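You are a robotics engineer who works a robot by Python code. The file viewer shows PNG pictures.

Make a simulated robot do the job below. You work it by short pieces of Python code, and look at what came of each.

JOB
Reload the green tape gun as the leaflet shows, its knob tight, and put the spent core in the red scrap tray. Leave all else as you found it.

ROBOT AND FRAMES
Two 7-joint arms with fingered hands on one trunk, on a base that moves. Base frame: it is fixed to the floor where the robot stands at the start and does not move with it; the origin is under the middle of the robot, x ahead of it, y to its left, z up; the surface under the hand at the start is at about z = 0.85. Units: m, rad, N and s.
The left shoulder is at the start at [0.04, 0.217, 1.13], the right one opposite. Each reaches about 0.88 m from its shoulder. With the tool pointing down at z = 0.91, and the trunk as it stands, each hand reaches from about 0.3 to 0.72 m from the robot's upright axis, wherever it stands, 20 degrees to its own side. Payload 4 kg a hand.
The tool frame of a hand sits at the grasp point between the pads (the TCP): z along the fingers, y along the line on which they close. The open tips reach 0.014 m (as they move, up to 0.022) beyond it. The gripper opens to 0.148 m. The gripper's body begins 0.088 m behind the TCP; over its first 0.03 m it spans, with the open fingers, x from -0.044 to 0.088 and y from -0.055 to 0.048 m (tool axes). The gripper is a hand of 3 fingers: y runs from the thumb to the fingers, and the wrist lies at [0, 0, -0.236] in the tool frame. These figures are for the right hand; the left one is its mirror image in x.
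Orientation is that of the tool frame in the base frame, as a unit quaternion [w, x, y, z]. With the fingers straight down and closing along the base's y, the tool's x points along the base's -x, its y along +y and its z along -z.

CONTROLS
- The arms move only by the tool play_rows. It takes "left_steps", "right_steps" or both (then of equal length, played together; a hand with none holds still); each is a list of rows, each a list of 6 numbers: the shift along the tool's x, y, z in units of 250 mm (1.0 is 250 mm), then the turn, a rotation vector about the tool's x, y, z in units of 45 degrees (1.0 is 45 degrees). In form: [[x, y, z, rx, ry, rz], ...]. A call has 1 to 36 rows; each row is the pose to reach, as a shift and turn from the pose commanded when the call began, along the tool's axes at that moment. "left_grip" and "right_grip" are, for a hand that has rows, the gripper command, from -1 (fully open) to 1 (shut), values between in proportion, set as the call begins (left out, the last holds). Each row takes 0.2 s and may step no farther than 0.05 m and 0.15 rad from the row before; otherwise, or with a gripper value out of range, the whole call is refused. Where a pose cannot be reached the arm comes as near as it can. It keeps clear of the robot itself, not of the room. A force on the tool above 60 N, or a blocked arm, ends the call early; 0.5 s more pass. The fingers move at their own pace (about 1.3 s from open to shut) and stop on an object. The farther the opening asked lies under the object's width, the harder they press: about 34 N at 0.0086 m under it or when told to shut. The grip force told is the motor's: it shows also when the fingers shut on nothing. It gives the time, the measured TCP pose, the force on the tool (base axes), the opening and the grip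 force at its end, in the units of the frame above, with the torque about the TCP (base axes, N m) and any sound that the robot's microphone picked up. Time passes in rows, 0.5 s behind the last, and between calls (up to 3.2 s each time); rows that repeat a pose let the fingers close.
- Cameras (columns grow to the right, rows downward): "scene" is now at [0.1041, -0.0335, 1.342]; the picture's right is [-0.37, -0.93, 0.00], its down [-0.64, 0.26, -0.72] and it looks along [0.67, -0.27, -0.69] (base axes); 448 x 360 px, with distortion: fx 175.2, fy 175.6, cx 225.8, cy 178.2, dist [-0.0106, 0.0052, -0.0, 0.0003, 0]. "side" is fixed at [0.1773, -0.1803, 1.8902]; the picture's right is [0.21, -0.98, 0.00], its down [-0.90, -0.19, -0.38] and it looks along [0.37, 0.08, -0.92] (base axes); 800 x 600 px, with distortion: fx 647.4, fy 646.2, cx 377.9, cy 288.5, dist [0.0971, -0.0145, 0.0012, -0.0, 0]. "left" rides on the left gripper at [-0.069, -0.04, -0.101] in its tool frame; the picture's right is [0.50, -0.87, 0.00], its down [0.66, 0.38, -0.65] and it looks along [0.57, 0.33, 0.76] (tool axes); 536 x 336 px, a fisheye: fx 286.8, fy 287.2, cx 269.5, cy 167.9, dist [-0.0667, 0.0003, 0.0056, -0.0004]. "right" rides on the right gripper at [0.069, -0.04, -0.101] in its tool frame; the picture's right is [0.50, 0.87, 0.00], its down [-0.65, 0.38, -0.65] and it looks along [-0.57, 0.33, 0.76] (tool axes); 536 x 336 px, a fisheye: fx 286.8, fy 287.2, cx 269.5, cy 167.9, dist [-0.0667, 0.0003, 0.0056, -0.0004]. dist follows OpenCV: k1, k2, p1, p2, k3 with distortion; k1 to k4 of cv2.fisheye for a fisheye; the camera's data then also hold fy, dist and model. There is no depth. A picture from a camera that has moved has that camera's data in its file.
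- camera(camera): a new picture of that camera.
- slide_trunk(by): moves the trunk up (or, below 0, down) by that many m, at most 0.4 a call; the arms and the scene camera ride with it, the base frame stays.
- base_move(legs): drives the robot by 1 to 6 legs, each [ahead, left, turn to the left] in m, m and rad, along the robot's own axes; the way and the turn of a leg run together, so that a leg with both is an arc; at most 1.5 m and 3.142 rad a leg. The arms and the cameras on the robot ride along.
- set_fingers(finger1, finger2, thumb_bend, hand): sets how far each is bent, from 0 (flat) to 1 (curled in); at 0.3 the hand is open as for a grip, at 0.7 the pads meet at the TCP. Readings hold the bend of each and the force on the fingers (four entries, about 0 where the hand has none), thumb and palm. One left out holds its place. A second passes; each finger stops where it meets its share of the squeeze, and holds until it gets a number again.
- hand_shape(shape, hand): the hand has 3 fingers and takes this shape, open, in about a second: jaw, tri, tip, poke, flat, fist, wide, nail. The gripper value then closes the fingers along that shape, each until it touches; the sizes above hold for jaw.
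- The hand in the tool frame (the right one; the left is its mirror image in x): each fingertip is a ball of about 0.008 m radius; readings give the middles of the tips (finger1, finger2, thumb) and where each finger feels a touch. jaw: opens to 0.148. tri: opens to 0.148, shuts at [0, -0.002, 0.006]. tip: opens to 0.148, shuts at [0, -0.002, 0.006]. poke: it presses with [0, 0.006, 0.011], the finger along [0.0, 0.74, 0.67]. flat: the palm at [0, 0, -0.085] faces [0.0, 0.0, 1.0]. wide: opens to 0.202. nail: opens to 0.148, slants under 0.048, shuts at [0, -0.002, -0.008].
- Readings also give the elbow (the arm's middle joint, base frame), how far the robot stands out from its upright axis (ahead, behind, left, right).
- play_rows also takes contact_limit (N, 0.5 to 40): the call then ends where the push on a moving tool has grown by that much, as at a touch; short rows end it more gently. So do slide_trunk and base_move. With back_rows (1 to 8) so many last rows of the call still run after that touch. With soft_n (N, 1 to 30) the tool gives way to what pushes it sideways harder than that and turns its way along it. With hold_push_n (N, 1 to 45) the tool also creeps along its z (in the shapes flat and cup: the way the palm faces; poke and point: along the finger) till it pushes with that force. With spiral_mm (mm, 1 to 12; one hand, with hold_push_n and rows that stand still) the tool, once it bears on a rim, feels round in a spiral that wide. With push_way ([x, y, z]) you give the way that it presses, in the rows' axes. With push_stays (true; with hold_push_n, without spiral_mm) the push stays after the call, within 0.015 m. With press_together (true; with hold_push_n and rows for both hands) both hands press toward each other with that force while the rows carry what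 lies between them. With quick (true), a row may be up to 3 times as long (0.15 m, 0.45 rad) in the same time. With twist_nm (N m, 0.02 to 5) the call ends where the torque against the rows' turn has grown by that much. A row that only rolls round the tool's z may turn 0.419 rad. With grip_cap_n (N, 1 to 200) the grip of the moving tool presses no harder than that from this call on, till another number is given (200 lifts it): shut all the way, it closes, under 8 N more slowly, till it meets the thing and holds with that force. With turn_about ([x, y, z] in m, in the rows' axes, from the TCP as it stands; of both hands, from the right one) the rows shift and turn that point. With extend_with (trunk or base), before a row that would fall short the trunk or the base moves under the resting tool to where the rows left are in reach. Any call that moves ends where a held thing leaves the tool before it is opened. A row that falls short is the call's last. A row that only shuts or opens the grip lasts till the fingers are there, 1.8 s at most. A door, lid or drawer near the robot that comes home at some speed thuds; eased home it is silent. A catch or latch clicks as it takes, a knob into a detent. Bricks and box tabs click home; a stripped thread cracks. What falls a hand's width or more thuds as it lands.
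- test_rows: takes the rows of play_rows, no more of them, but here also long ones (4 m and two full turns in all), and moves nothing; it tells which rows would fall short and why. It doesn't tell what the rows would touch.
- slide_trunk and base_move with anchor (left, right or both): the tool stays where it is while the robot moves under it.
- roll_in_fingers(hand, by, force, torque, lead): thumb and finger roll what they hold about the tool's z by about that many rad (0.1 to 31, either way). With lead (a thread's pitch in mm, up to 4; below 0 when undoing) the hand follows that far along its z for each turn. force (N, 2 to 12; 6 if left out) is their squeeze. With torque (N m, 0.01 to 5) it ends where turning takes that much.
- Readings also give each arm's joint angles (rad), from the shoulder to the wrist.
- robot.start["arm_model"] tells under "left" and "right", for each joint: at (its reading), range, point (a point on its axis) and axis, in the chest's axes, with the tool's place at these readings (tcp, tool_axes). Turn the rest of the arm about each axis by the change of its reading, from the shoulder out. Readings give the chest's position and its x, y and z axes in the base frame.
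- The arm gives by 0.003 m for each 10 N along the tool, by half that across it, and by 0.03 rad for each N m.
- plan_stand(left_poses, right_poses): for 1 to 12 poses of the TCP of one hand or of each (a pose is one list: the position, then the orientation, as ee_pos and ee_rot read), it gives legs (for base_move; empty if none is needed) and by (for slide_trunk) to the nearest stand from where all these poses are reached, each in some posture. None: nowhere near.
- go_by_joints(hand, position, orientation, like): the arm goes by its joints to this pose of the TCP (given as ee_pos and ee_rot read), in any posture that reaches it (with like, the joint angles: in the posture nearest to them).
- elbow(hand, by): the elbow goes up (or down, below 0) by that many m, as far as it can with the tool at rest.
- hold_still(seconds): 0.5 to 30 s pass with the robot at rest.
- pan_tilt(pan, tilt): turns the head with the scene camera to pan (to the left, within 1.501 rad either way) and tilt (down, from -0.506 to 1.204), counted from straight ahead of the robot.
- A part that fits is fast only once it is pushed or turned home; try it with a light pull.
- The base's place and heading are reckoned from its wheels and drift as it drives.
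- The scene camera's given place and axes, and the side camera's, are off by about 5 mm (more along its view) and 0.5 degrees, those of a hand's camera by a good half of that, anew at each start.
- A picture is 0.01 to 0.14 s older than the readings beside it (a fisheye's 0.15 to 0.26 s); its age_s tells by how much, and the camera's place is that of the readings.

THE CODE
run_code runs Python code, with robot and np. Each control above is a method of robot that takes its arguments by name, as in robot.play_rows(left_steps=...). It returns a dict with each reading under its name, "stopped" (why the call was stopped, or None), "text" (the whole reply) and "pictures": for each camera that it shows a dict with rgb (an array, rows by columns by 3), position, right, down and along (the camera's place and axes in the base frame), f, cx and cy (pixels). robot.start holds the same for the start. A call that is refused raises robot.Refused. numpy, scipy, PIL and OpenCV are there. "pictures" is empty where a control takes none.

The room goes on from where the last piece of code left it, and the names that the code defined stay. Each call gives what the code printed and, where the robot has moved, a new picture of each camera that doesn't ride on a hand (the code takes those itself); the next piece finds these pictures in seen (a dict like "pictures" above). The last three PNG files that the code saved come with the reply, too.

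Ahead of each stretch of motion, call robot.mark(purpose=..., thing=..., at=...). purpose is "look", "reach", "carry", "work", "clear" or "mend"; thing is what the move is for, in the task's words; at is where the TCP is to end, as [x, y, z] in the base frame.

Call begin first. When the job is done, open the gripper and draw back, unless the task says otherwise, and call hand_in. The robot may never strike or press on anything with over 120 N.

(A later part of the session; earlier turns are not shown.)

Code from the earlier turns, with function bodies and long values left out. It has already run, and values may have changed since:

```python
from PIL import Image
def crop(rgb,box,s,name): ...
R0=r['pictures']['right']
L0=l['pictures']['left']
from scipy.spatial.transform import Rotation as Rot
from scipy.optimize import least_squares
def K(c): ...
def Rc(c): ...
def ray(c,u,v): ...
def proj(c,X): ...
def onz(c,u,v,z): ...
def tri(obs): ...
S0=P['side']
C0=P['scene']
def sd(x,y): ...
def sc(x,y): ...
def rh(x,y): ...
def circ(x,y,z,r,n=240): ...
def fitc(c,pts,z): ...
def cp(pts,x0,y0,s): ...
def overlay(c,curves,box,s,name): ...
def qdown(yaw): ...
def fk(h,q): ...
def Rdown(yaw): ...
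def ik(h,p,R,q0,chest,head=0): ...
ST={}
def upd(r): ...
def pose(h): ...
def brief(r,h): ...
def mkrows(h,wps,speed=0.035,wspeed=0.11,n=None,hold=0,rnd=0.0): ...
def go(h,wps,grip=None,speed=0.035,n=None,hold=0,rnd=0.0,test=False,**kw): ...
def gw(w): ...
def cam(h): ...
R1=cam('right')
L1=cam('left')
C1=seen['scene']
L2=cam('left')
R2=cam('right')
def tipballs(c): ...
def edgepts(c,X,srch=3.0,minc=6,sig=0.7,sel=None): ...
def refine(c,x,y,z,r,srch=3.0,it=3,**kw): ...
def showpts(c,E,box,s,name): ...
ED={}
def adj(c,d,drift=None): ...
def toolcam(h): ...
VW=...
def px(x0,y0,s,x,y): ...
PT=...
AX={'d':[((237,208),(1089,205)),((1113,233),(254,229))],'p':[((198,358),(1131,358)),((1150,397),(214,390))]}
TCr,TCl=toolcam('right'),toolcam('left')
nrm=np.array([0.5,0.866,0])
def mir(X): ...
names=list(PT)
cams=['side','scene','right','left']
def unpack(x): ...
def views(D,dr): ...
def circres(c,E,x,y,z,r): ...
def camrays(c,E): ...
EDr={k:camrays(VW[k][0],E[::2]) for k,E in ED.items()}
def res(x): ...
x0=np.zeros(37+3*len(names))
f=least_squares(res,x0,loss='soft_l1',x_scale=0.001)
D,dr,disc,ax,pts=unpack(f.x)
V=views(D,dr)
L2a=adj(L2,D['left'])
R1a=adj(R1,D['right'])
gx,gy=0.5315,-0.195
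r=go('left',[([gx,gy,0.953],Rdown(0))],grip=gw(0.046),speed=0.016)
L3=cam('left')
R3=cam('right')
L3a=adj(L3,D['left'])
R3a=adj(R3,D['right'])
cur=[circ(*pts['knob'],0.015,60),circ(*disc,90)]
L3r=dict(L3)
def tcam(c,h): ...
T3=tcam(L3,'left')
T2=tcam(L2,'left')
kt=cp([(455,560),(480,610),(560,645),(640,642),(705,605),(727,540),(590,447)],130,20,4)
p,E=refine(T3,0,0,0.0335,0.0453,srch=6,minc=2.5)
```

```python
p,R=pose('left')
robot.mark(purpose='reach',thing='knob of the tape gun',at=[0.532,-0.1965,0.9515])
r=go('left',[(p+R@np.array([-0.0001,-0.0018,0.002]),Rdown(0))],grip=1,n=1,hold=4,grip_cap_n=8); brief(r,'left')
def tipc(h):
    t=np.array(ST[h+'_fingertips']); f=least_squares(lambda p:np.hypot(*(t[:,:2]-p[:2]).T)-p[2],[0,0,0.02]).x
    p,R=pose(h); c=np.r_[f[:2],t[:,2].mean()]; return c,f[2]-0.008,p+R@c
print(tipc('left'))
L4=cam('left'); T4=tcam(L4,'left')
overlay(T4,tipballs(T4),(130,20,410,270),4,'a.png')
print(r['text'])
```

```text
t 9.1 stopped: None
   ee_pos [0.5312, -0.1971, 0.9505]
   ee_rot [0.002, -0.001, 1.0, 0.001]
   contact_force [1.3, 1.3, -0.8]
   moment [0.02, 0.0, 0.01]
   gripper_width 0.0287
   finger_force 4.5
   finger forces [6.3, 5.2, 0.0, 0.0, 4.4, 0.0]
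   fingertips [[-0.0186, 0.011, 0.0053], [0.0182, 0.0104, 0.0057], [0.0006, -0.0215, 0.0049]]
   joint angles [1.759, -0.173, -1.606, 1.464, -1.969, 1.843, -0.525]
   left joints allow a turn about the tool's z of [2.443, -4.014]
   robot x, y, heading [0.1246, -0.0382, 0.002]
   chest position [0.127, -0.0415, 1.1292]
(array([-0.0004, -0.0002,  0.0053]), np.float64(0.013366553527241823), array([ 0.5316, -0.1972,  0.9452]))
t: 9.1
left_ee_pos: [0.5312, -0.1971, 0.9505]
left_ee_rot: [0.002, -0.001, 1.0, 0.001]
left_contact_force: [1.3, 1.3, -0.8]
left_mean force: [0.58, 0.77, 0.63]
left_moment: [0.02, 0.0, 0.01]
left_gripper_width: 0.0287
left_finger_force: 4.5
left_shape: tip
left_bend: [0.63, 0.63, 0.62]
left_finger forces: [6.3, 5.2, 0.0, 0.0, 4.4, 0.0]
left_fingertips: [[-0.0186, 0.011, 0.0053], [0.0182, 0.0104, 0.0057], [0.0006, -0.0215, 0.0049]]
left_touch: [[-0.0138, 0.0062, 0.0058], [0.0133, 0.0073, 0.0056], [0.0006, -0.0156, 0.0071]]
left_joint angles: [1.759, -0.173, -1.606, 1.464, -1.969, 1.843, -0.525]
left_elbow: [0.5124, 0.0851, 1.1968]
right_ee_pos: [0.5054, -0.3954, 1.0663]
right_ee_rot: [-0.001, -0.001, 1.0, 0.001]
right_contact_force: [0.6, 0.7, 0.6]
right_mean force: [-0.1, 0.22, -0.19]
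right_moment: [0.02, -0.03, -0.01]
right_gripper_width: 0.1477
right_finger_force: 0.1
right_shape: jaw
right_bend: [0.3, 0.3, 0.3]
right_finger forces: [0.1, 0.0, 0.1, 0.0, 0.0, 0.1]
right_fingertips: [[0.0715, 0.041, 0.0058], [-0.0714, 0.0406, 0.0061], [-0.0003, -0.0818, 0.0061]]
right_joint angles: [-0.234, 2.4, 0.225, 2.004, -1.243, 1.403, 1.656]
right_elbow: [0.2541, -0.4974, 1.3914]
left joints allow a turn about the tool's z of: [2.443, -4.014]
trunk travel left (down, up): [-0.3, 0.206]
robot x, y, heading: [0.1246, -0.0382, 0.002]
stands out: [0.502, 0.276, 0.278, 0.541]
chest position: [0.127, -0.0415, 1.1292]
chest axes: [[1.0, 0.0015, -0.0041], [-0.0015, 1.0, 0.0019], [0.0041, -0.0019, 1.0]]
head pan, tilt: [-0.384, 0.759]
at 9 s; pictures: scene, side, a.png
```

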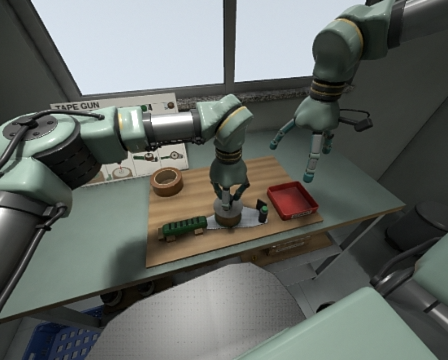

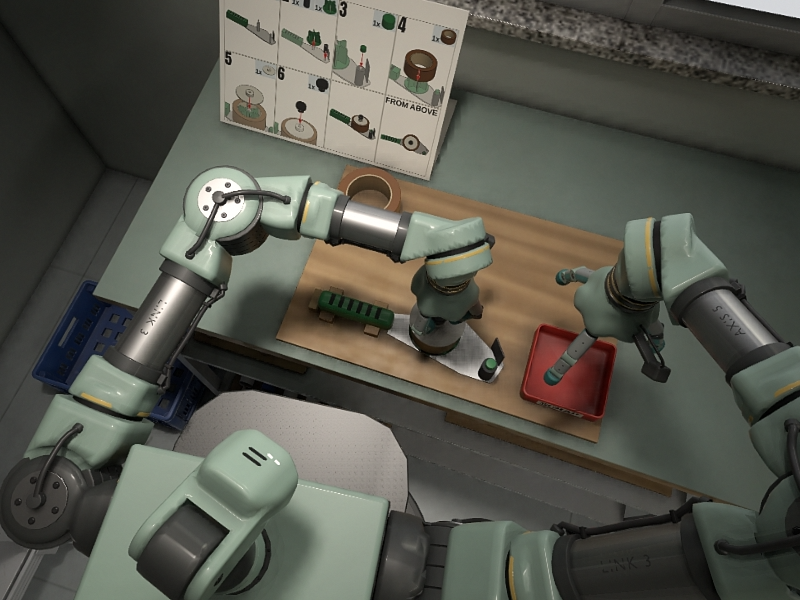

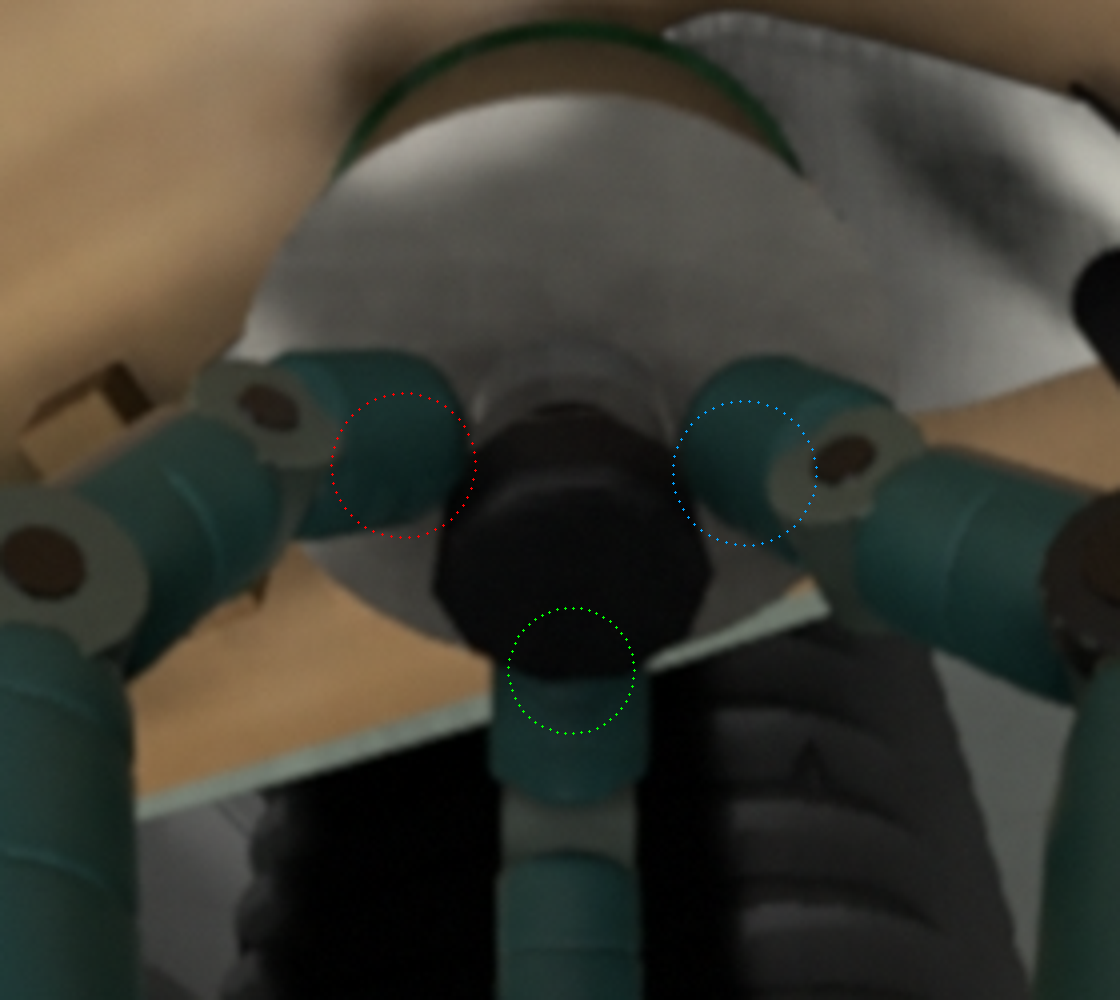

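```python
KN0=pose('left')
robot.mark(purpose='work',thing='knob of the tape gun (unscrew)',at=[0.5315,-0.197,0.952])
r=upd(robot.roll_in_fingers(hand='left',by=-6.28,force=10,torque=0.8,lead=-1.5)); print(r['text'])
L5=cam('left'); T5=tcam(L5,'left'); R5=cam('right')
overlay(T5,tipballs(T5),(130,20,410,270),4,'a.png')
crop(R5['rgb'],(340,110,460,230),8,'b.png')
```

```text
t: 33.3
left_ee_pos: [0.5324, -0.1958, 0.9519]
left_ee_rot: [0.0, 1.0, -0.004, 0.001]
left_contact_force: [-0.1, -0.4, -0.1]
left_mean force: [0.41, -0.51, 0.15]
left_moment: [0.01, 0.0, 0.02]
left_gripper_width: 0.0385
left_finger_force: 0.0
left_shape: tip
left_bend: [0.59, 0.6, 0.59]
left_finger forces: [0.0, 0.0, 0.1, 0.0, 0.0, 0.0]
left_fingertips: [[-0.0245, 0.0143, 0.0056], [0.0244, 0.0141, 0.0058], [-0.0004, -0.0268, 0.0056]]
left_joint angles: [1.635, -0.178, -1.45, 1.456, -2.229, 2.075, 2.499]
left_elbow: [0.5168, 0.0826, 1.1593]
right_ee_pos: [0.5052, -0.3956, 1.0662]
right_ee_rot: [-0.001, -0.001, 1.0, 0.002]
right_contact_force: [-1.1, -0.2, 0.2]
right_mean force: [-0.03, -0.06, 0.17]
right_moment: [-0.03, -0.02, 0.0]
right_gripper_width: 0.1477
right_finger_force: 0.1
right_shape: jaw
right_bend: [0.3, 0.3, 0.3]
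right_finger forces: [0.0, 0.0, 0.0, 0.1, 0.0, 0.0]
right_fingertips: [[0.0715, 0.041, 0.0058], [-0.0714, 0.0406, 0.0061], [-0.0003, -0.0818, 0.0061]]
right_joint angles: [-0.234, 2.4, 0.225, 2.005, -1.243, 1.403, 1.656]
right_elbow: [0.2541, -0.4974, 1.3914]
trunk travel left (down, up): [-0.301, 0.205]
robot x, y, heading: [0.1246, -0.0382, 0.002]
stands out: [0.475, 0.276, 0.278, 0.541]
chest position: [0.1268, -0.0418, 1.1292]
chest axes: [[1.0, 0.0014, -0.0039], [-0.0014, 1.0, 0.0022], [0.0039, -0.0022, 1.0]]
head pan, tilt: [-0.384, 0.759]
fingers rolled: -6.283
strokes: 3
at 33 s; pictures: scene, side, a.png, b.png
```

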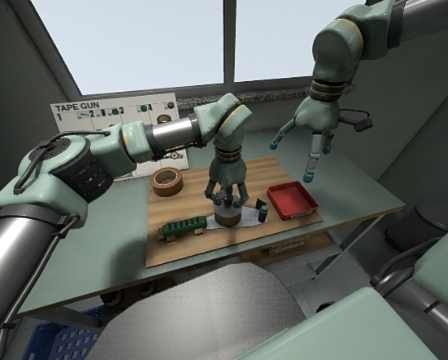

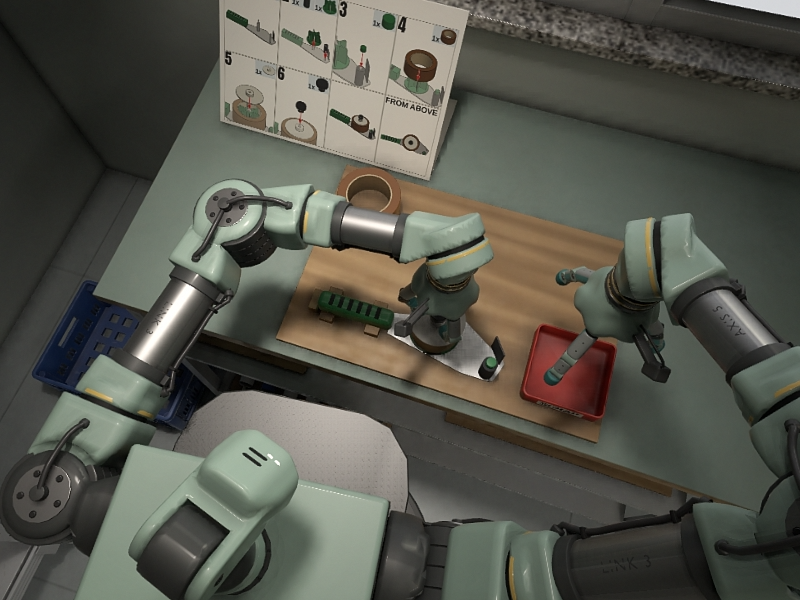

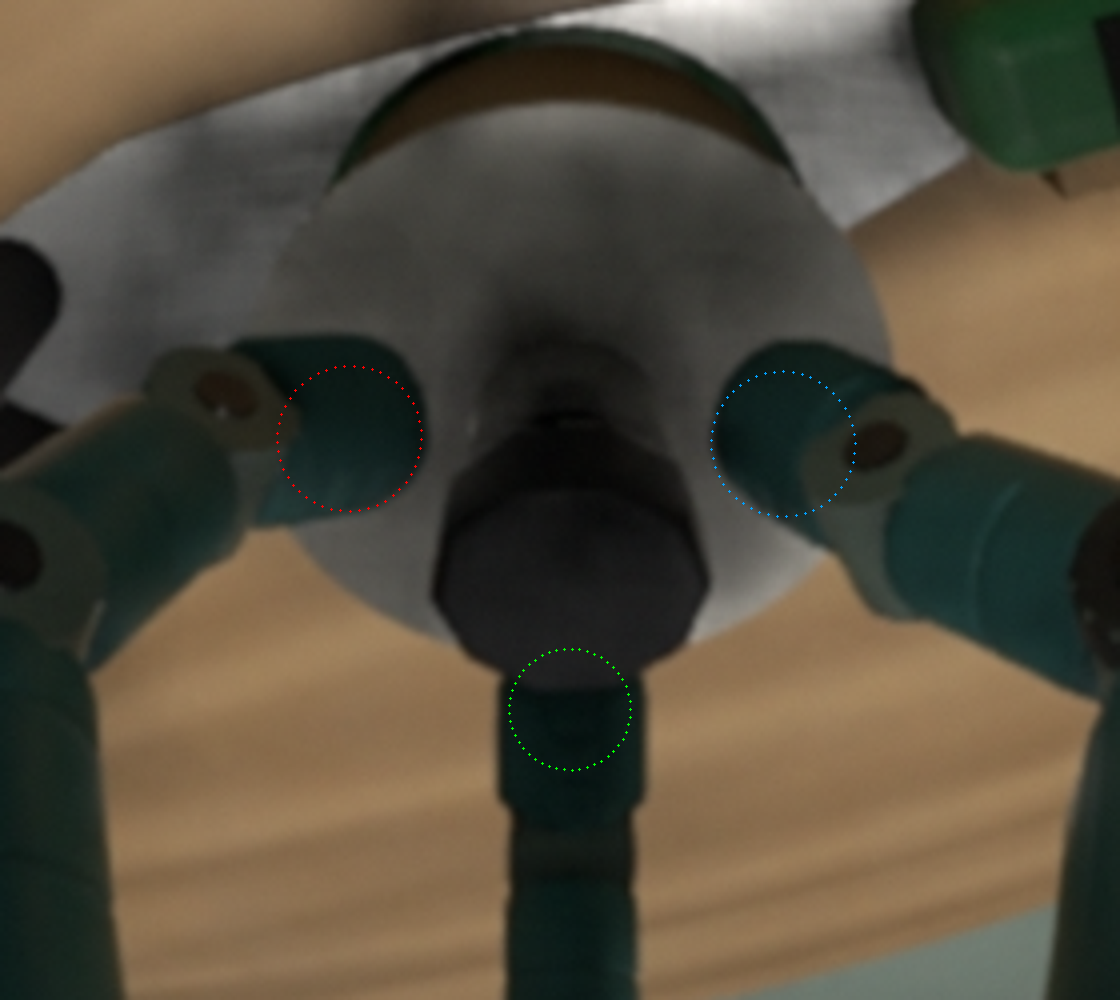

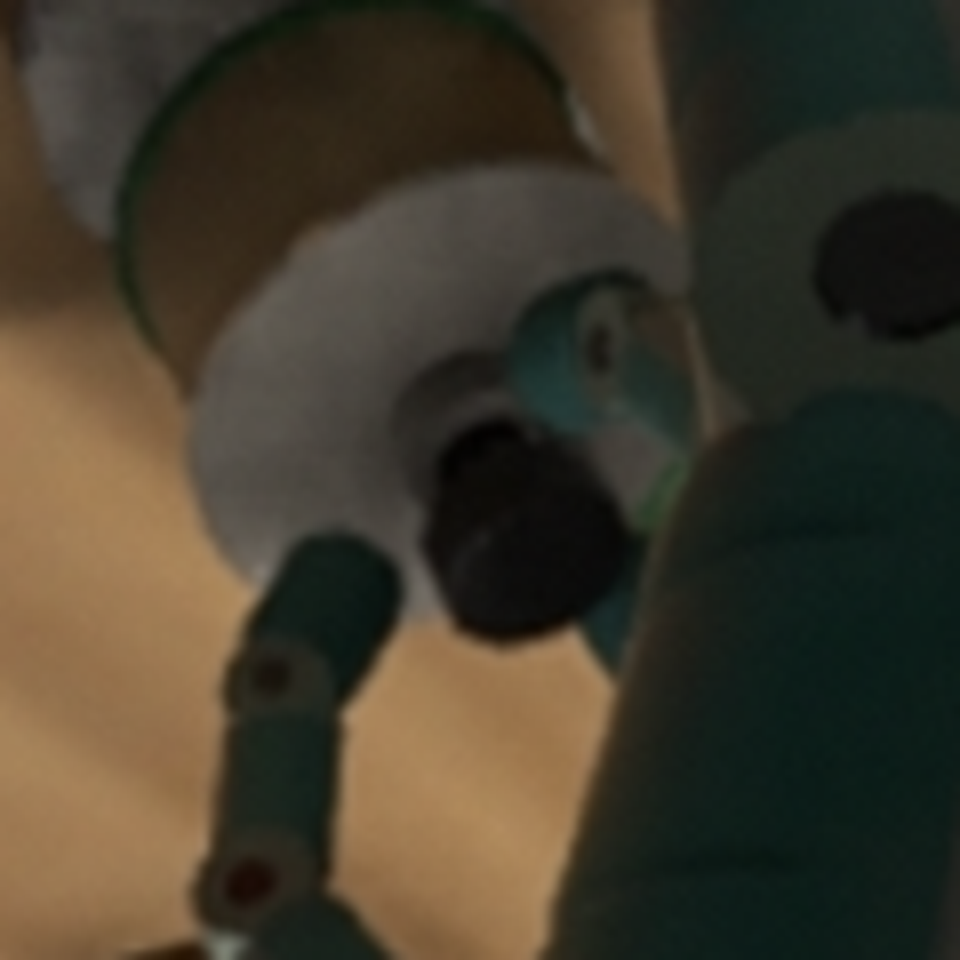

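```python
def withrgb(c,c2): d=dict(c); d['rgb']=c2['rgb']; return d
def bright(rgb,box,s,g=0.6):
    im=Image.fromarray(rgb).crop(box); im=im.resize((int(im.width*s),int(im.height*s)),Image.BICUBIC); a=(np.array(im)/255.)**g; return (a*255).astype(np.uint8)
box=(350,105,440,200)
ims=[bright(c['rgb'],box,6) for c in (R2,R3,R5)]
Image.fromarray(np.hstack(ims)).save('a.png')
for c in (R2,R3,R5):
    cc=withrgb(R1a,c)
    E=edgepts(cc,circ(*disc,120),srch=3,minc=3,sel=lambda p:p[1]<150 and 375<p[0]<412)
    zf=least_squares(lambda z:[np.hypot(*(onz(cc,u,v,z[0])[:2]-disc[:2]))-disc[3] for u,v in E],[0.92],loss='cauchy',f_scale=0.0005).x
    E2=edgepts(cc,circ(*pts['knob'],0.015,120),srch=3.5,minc=3,sel=lambda p:p[1]>185.5 and p[0]>402)
    zk=least_squares(lambda z:[np.hypot(*(onz(cc,u,v,z[0])[:2]-pts['knob'][:2]))-0.015 for u,v in E2],[0.955],loss='cauchy',f_scale=0.0005).x
    E3=edgepts(cc,circ(disc[0],disc[1],0.868,0.043,120),srch=4,minc=3,sel=lambda p:p[1]<125 and 362<p[0]<400)
    zh=least_squares(lambda z:[np.hypot(*(onz(cc,u,v,z[0])[:2]-disc[:2]))-0.043 for u,v in E3],[0.868],loss='cauchy',f_scale=0.0005).x
    print(zf,len(E),zk,len(E2),zh,len(E3))
crop(seen['scene']['rgb'],(45,90,195,195),8,'b.png')
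```

```text
[0.9198] 22 [0.954] 19 [0.8637] 27
[0.9197] 22 [0.9538] 19 [0.8635] 27
[0.9205] 22 [0.9558] 19 [0.8651] 27
at 33 s; pictures: a.png, b.png
```

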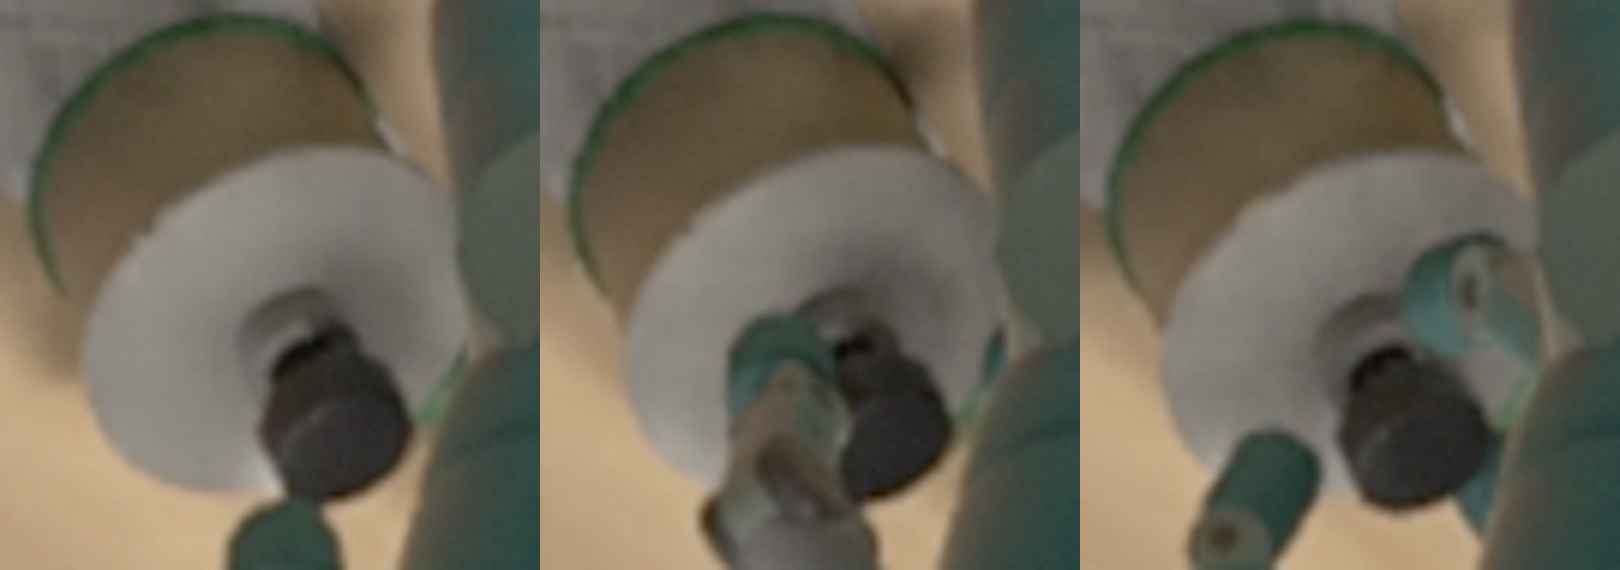

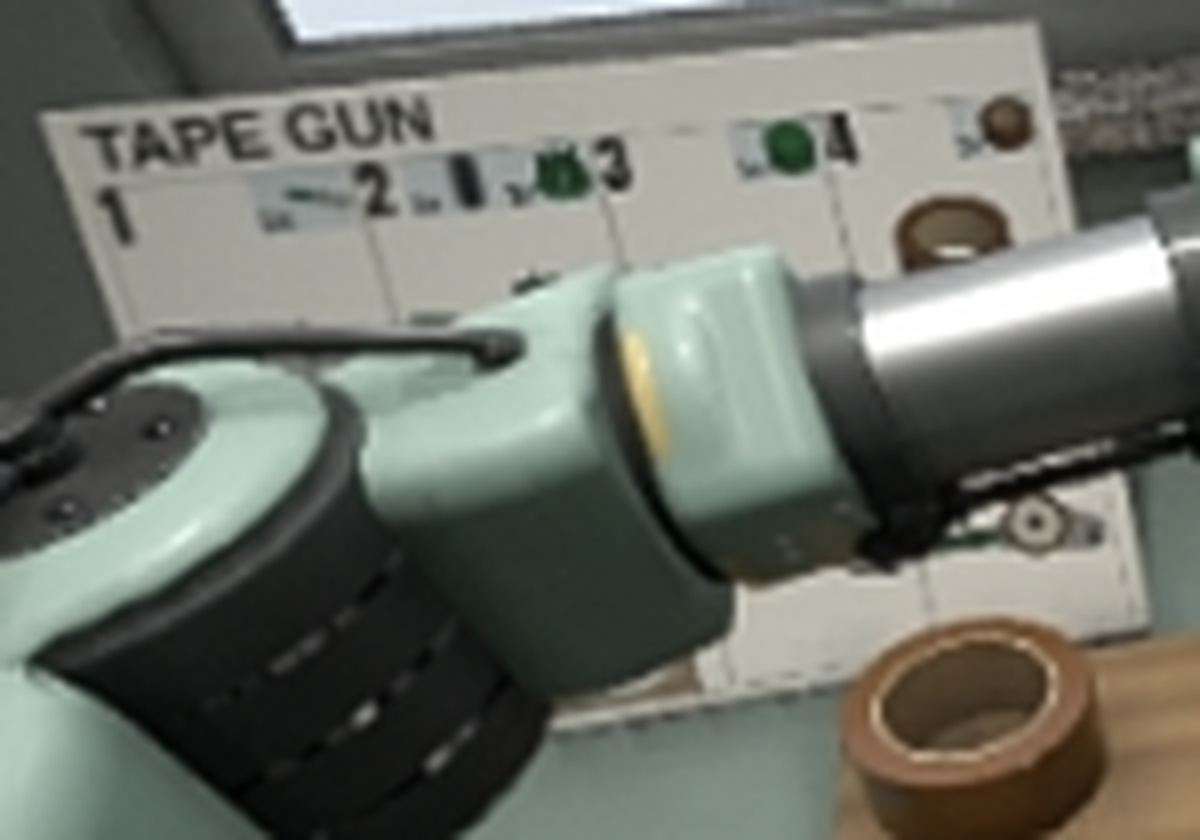

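```python
robot.mark(purpose='work',thing='knob of the tape gun (unscrew)',at=[0.532,-0.196,0.958])
r=upd(robot.roll_in_fingers(hand='left',by=-31,force=8,lead=-1.25)); print(r['text'])
L6=cam('left'); T6=tcam(L6,'left'); R6=cam('right')
overlay(T6,tipballs(T6),(130,20,410,270),4,'a.png')
Image.fromarray(bright(R6['rgb'],(340,100,460,220),8)).save('b.png')
```

```text
t: 105.5
left_ee_pos: [0.534, -0.1973, 0.9554]
left_ee_rot: [-0.006, 0.981, 0.196, 0.002]
left_contact_force: [0.5, -1.2, -0.3]
left_mean force: [-0.06, 0.45, -0.11]
left_moment: [0.0, 0.02, 0.01]
left_gripper_width: 0.0382
left_finger_force: 0.0
left_shape: tip
left_bend: [0.6, 0.6, 0.59]
left_finger forces: [0.1, 0.0, 0.1, 0.1, 0.1, 0.0]
left_fingertips: [[-0.0239, 0.0137, 0.0058], [0.0227, 0.0134, 0.0067], [-0.0004, -0.0268, 0.0056]]
left_joint angles: [1.866, -0.192, -1.723, 1.433, -1.777, 1.707, 3.021]
left_elbow: [0.5015, 0.077, 1.2271]
right_ee_pos: [0.5052, -0.3956, 1.0663]
right_ee_rot: [-0.001, -0.001, 1.0, 0.002]
right_contact_force: [0.0, -0.1, 0.2]
right_mean force: [-0.1, 0.17, 0.02]
right_moment: [0.01, -0.01, 0.0]
right_gripper_width: 0.1477
right_finger_force: 0.0
right_shape: jaw
right_bend: [0.3, 0.3, 0.3]
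right_finger forces: [0.0, 0.0, 0.0, 0.1, 0.1, 0.1]
right_fingertips: [[0.0715, 0.041, 0.0058], [-0.0714, 0.0406, 0.0061], [-0.0003, -0.0818, 0.0061]]
right_joint angles: [-0.234, 2.4, 0.225, 2.004, -1.243, 1.403, 1.656]
right_elbow: [0.2541, -0.4974, 1.3914]
trunk travel left (down, up): [-0.301, 0.205]
robot x, y, heading: [0.1246, -0.0382, 0.002]
stands out: [0.478, 0.276, 0.279, 0.541]
chest position: [0.1267, -0.0419, 1.1292]
chest axes: [[1.0, 0.0014, -0.0039], [-0.0014, 1.0, 0.0022], [0.0039, -0.0022, 1.0]]
head pan, tilt: [-0.384, 0.759]
fingers rolled: -16.232
strokes: 6
at 106 s; pictures: scene, side, a.png, b.png
```

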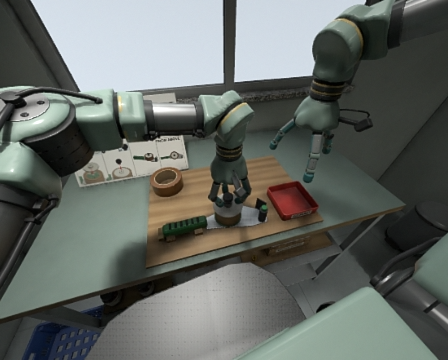

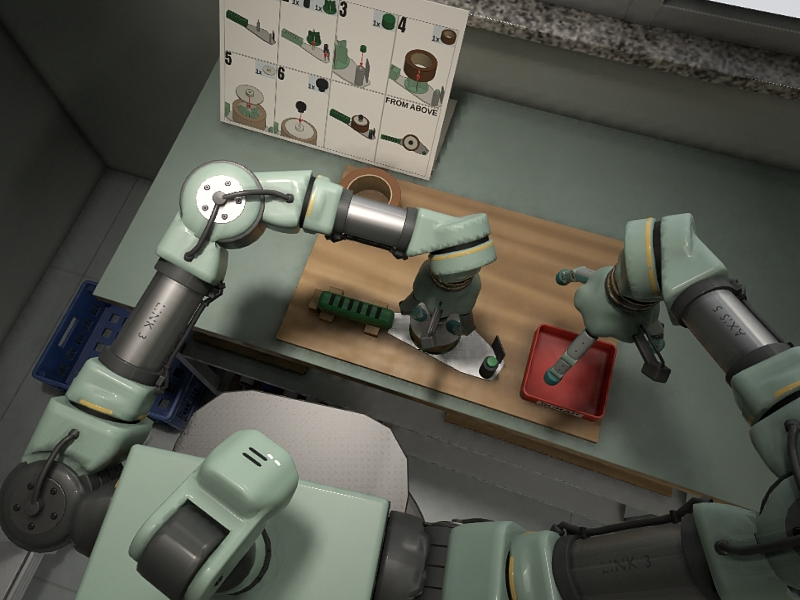

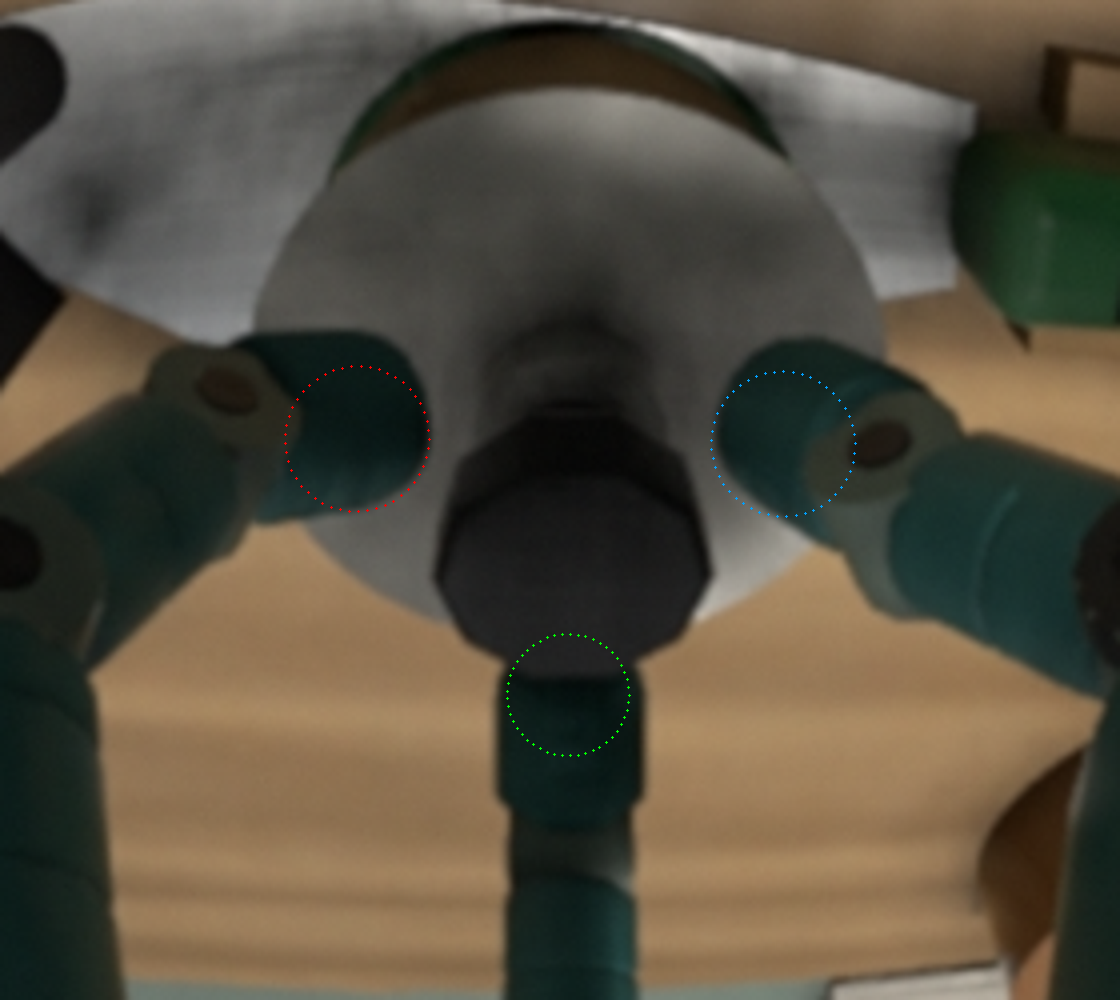

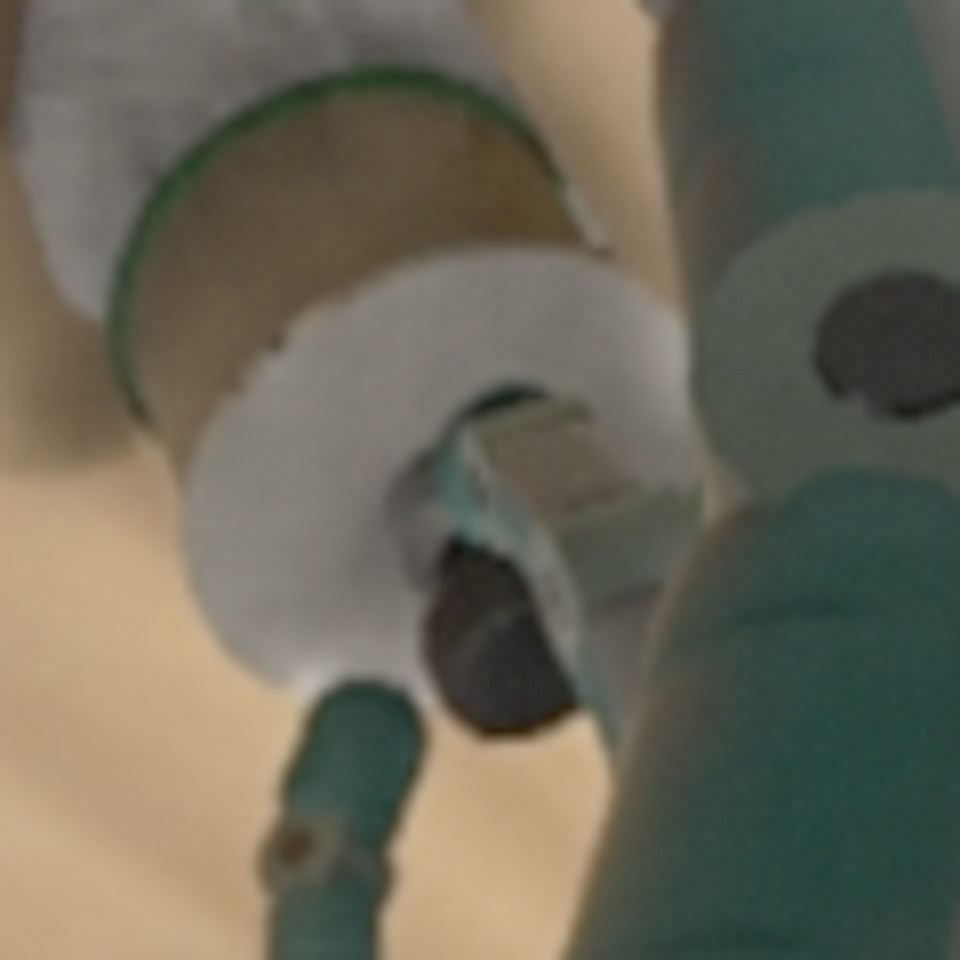

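```python
print(r['stopped'])
robot.mark(purpose='work',thing='knob of the tape gun (unscrew)',at=[0.533,-0.197,0.959])
r=upd(robot.roll_in_fingers(hand='left',by=-16,force=8,lead=-1.25)); brief(r,'left')
L7=cam('left'); T7=tcam(L7,'left'); R7=cam('right')
overlay(T7,tipballs(T7),(130,20,410,270),4,'a.png')
Image.fromarray(bright(R7['rgb'],(340,100,460,220),8)).save('b.png')
```

```text
None
t 136.0 stopped: it has come off its thread and is still held
   ee_pos [0.5332, -0.1975, 0.961]
   ee_rot [-0.005, 1.0, 0.024, 0.003]
   contact_force [0.3, 0.4, 0.2]
   moment [0.01, -0.01, -0.03]
   gripper_width 0.0279
   finger_force 5.8
   finger forces [5.1, 4.6, 0.0, 0.0, 4.8, 0.0]
   fingertips [[-0.0193, 0.0106, 0.0062], [0.0186, 0.0105, 0.0051], [0.0, -0.0209, 0.007]]
   joint angles [1.937, -0.199, -1.791, 1.442, -1.658, 1.614, 2.691]
   robot x, y, heading [0.1246, -0.0382, 0.002]
   chest position [0.1267, -0.0419, 1.1292]
   fingers rolled -5.934
   strokes 3
at 136 s; pictures: scene, side, a.png, b.png
```

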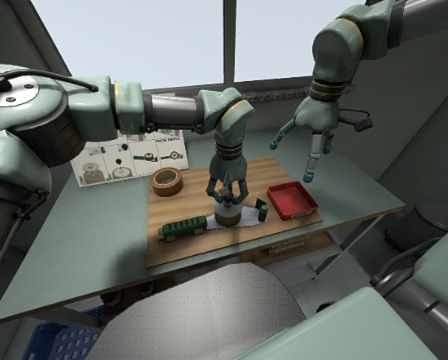

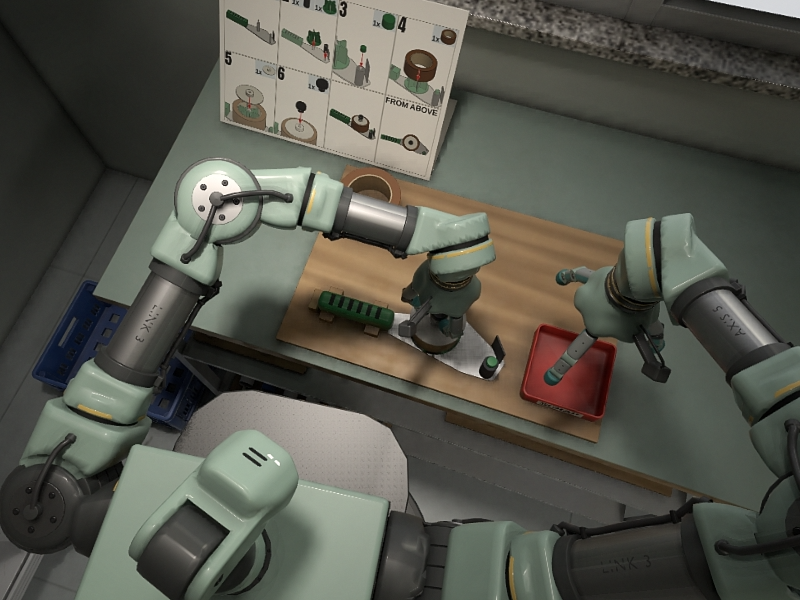

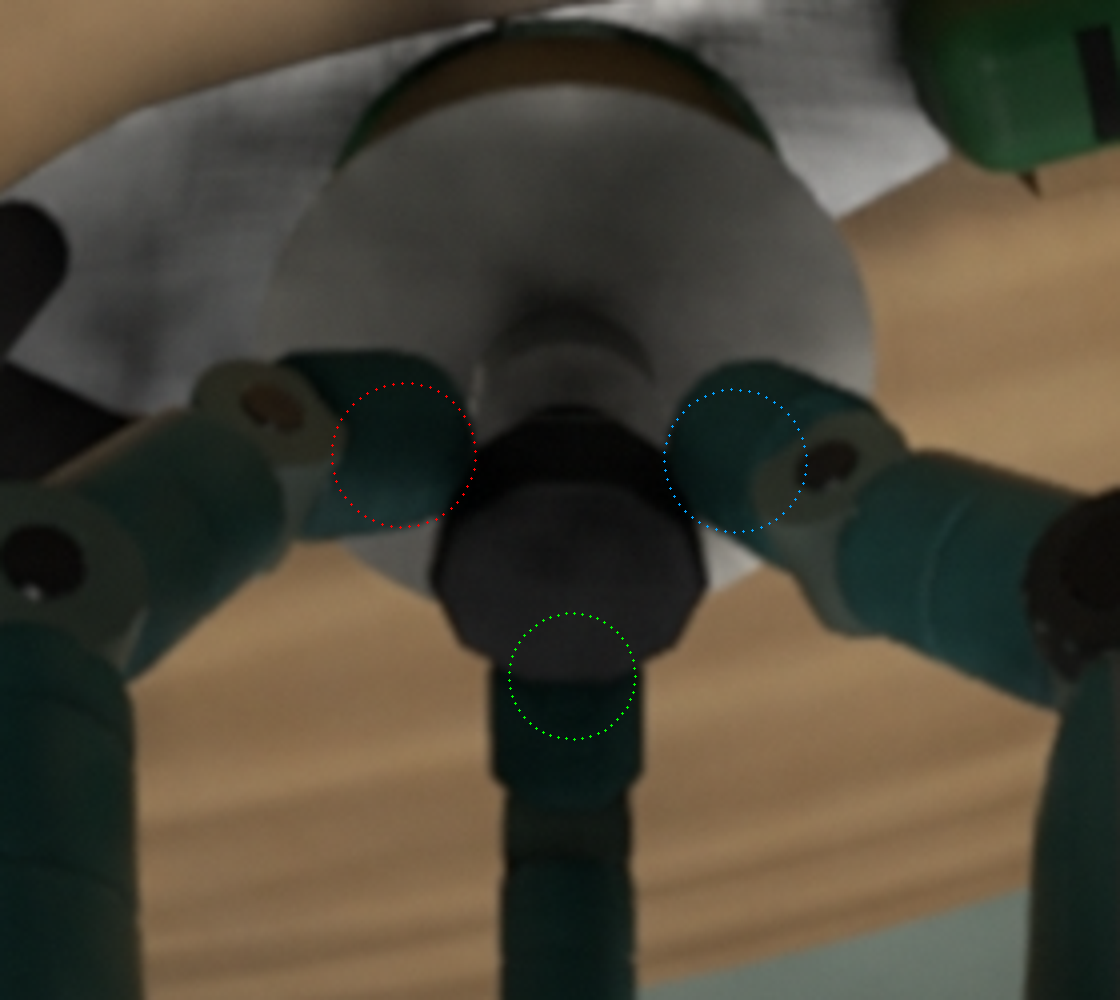

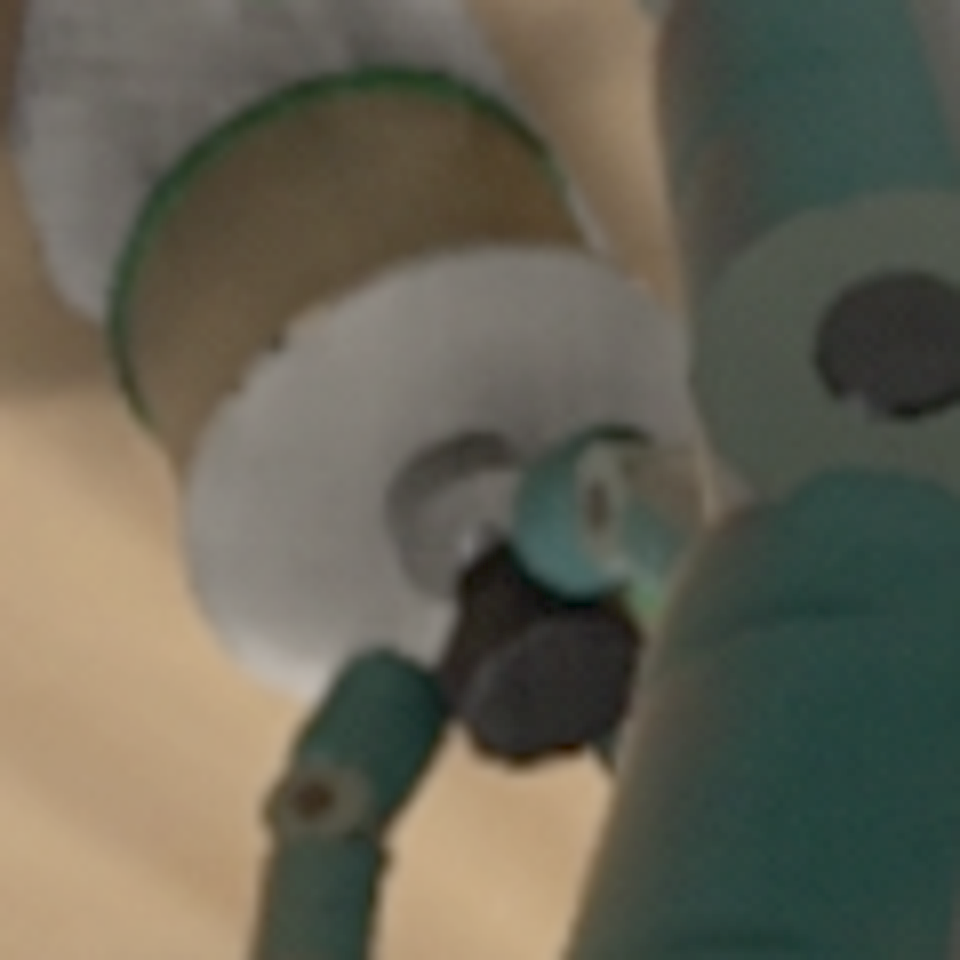

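```python
KN1=pose('left'); p,R=KN1
yawL=np.degrees(np.arctan2(*(R@np.diag([-1,1,-1.]))[[1,0],0])); print(yawL)
robot.mark(purpose='carry',thing='knob (held aside in the left hand)',at=[0.50,0.08,1.03])
r=go('left',[(p+[0,0,0.055],Rdown(yawL)),([0.50,0.08,1.03],Rdown(yawL))],speed=0.026,rnd=0.8); brief(r,'left')
L8=cam('left'); R8=cam('right')
crop(L8['rgb'],(0,0,536,336),2.5,'a.png')
Image.fromarray(bright(R8['rgb'],(340,100,460,220),8,0.8)).save('b.png')
crop(seen['side']['rgb'],(390,280,490,370),10,'c.png')
```

```text
-177.25209027181526
t 139.9 stopped: None
   ee_pos [0.4981, 0.0821, 1.029]
   ee_rot [-0.001, 1.0, 0.024, 0.001]
   contact_force [0.4, 1.4, -0.1]
   moment [0.02, -0.01, -0.02]
   gripper_width 0.0279
   finger_force 5.6
   finger forces [4.9, 4.6, 0.0, 0.0, 4.8, 0.0]
   fingertips [[-0.0193, 0.0106, 0.0062], [0.0186, 0.0105, 0.0051], [0.0, -0.0209, 0.007]]
   joint angles [2.135, 0.585, -1.792, 2.136, -1.644, 1.702, 2.564]
   left joints allow a turn about the tool's z of [5.411, -0.524]
   robot x, y, heading [0.1246, -0.0382, 0.002]
   chest position [0.1278, -0.0401, 1.1296]
at 140 s; pictures: scene, side, a.png, b.png, c.png
```

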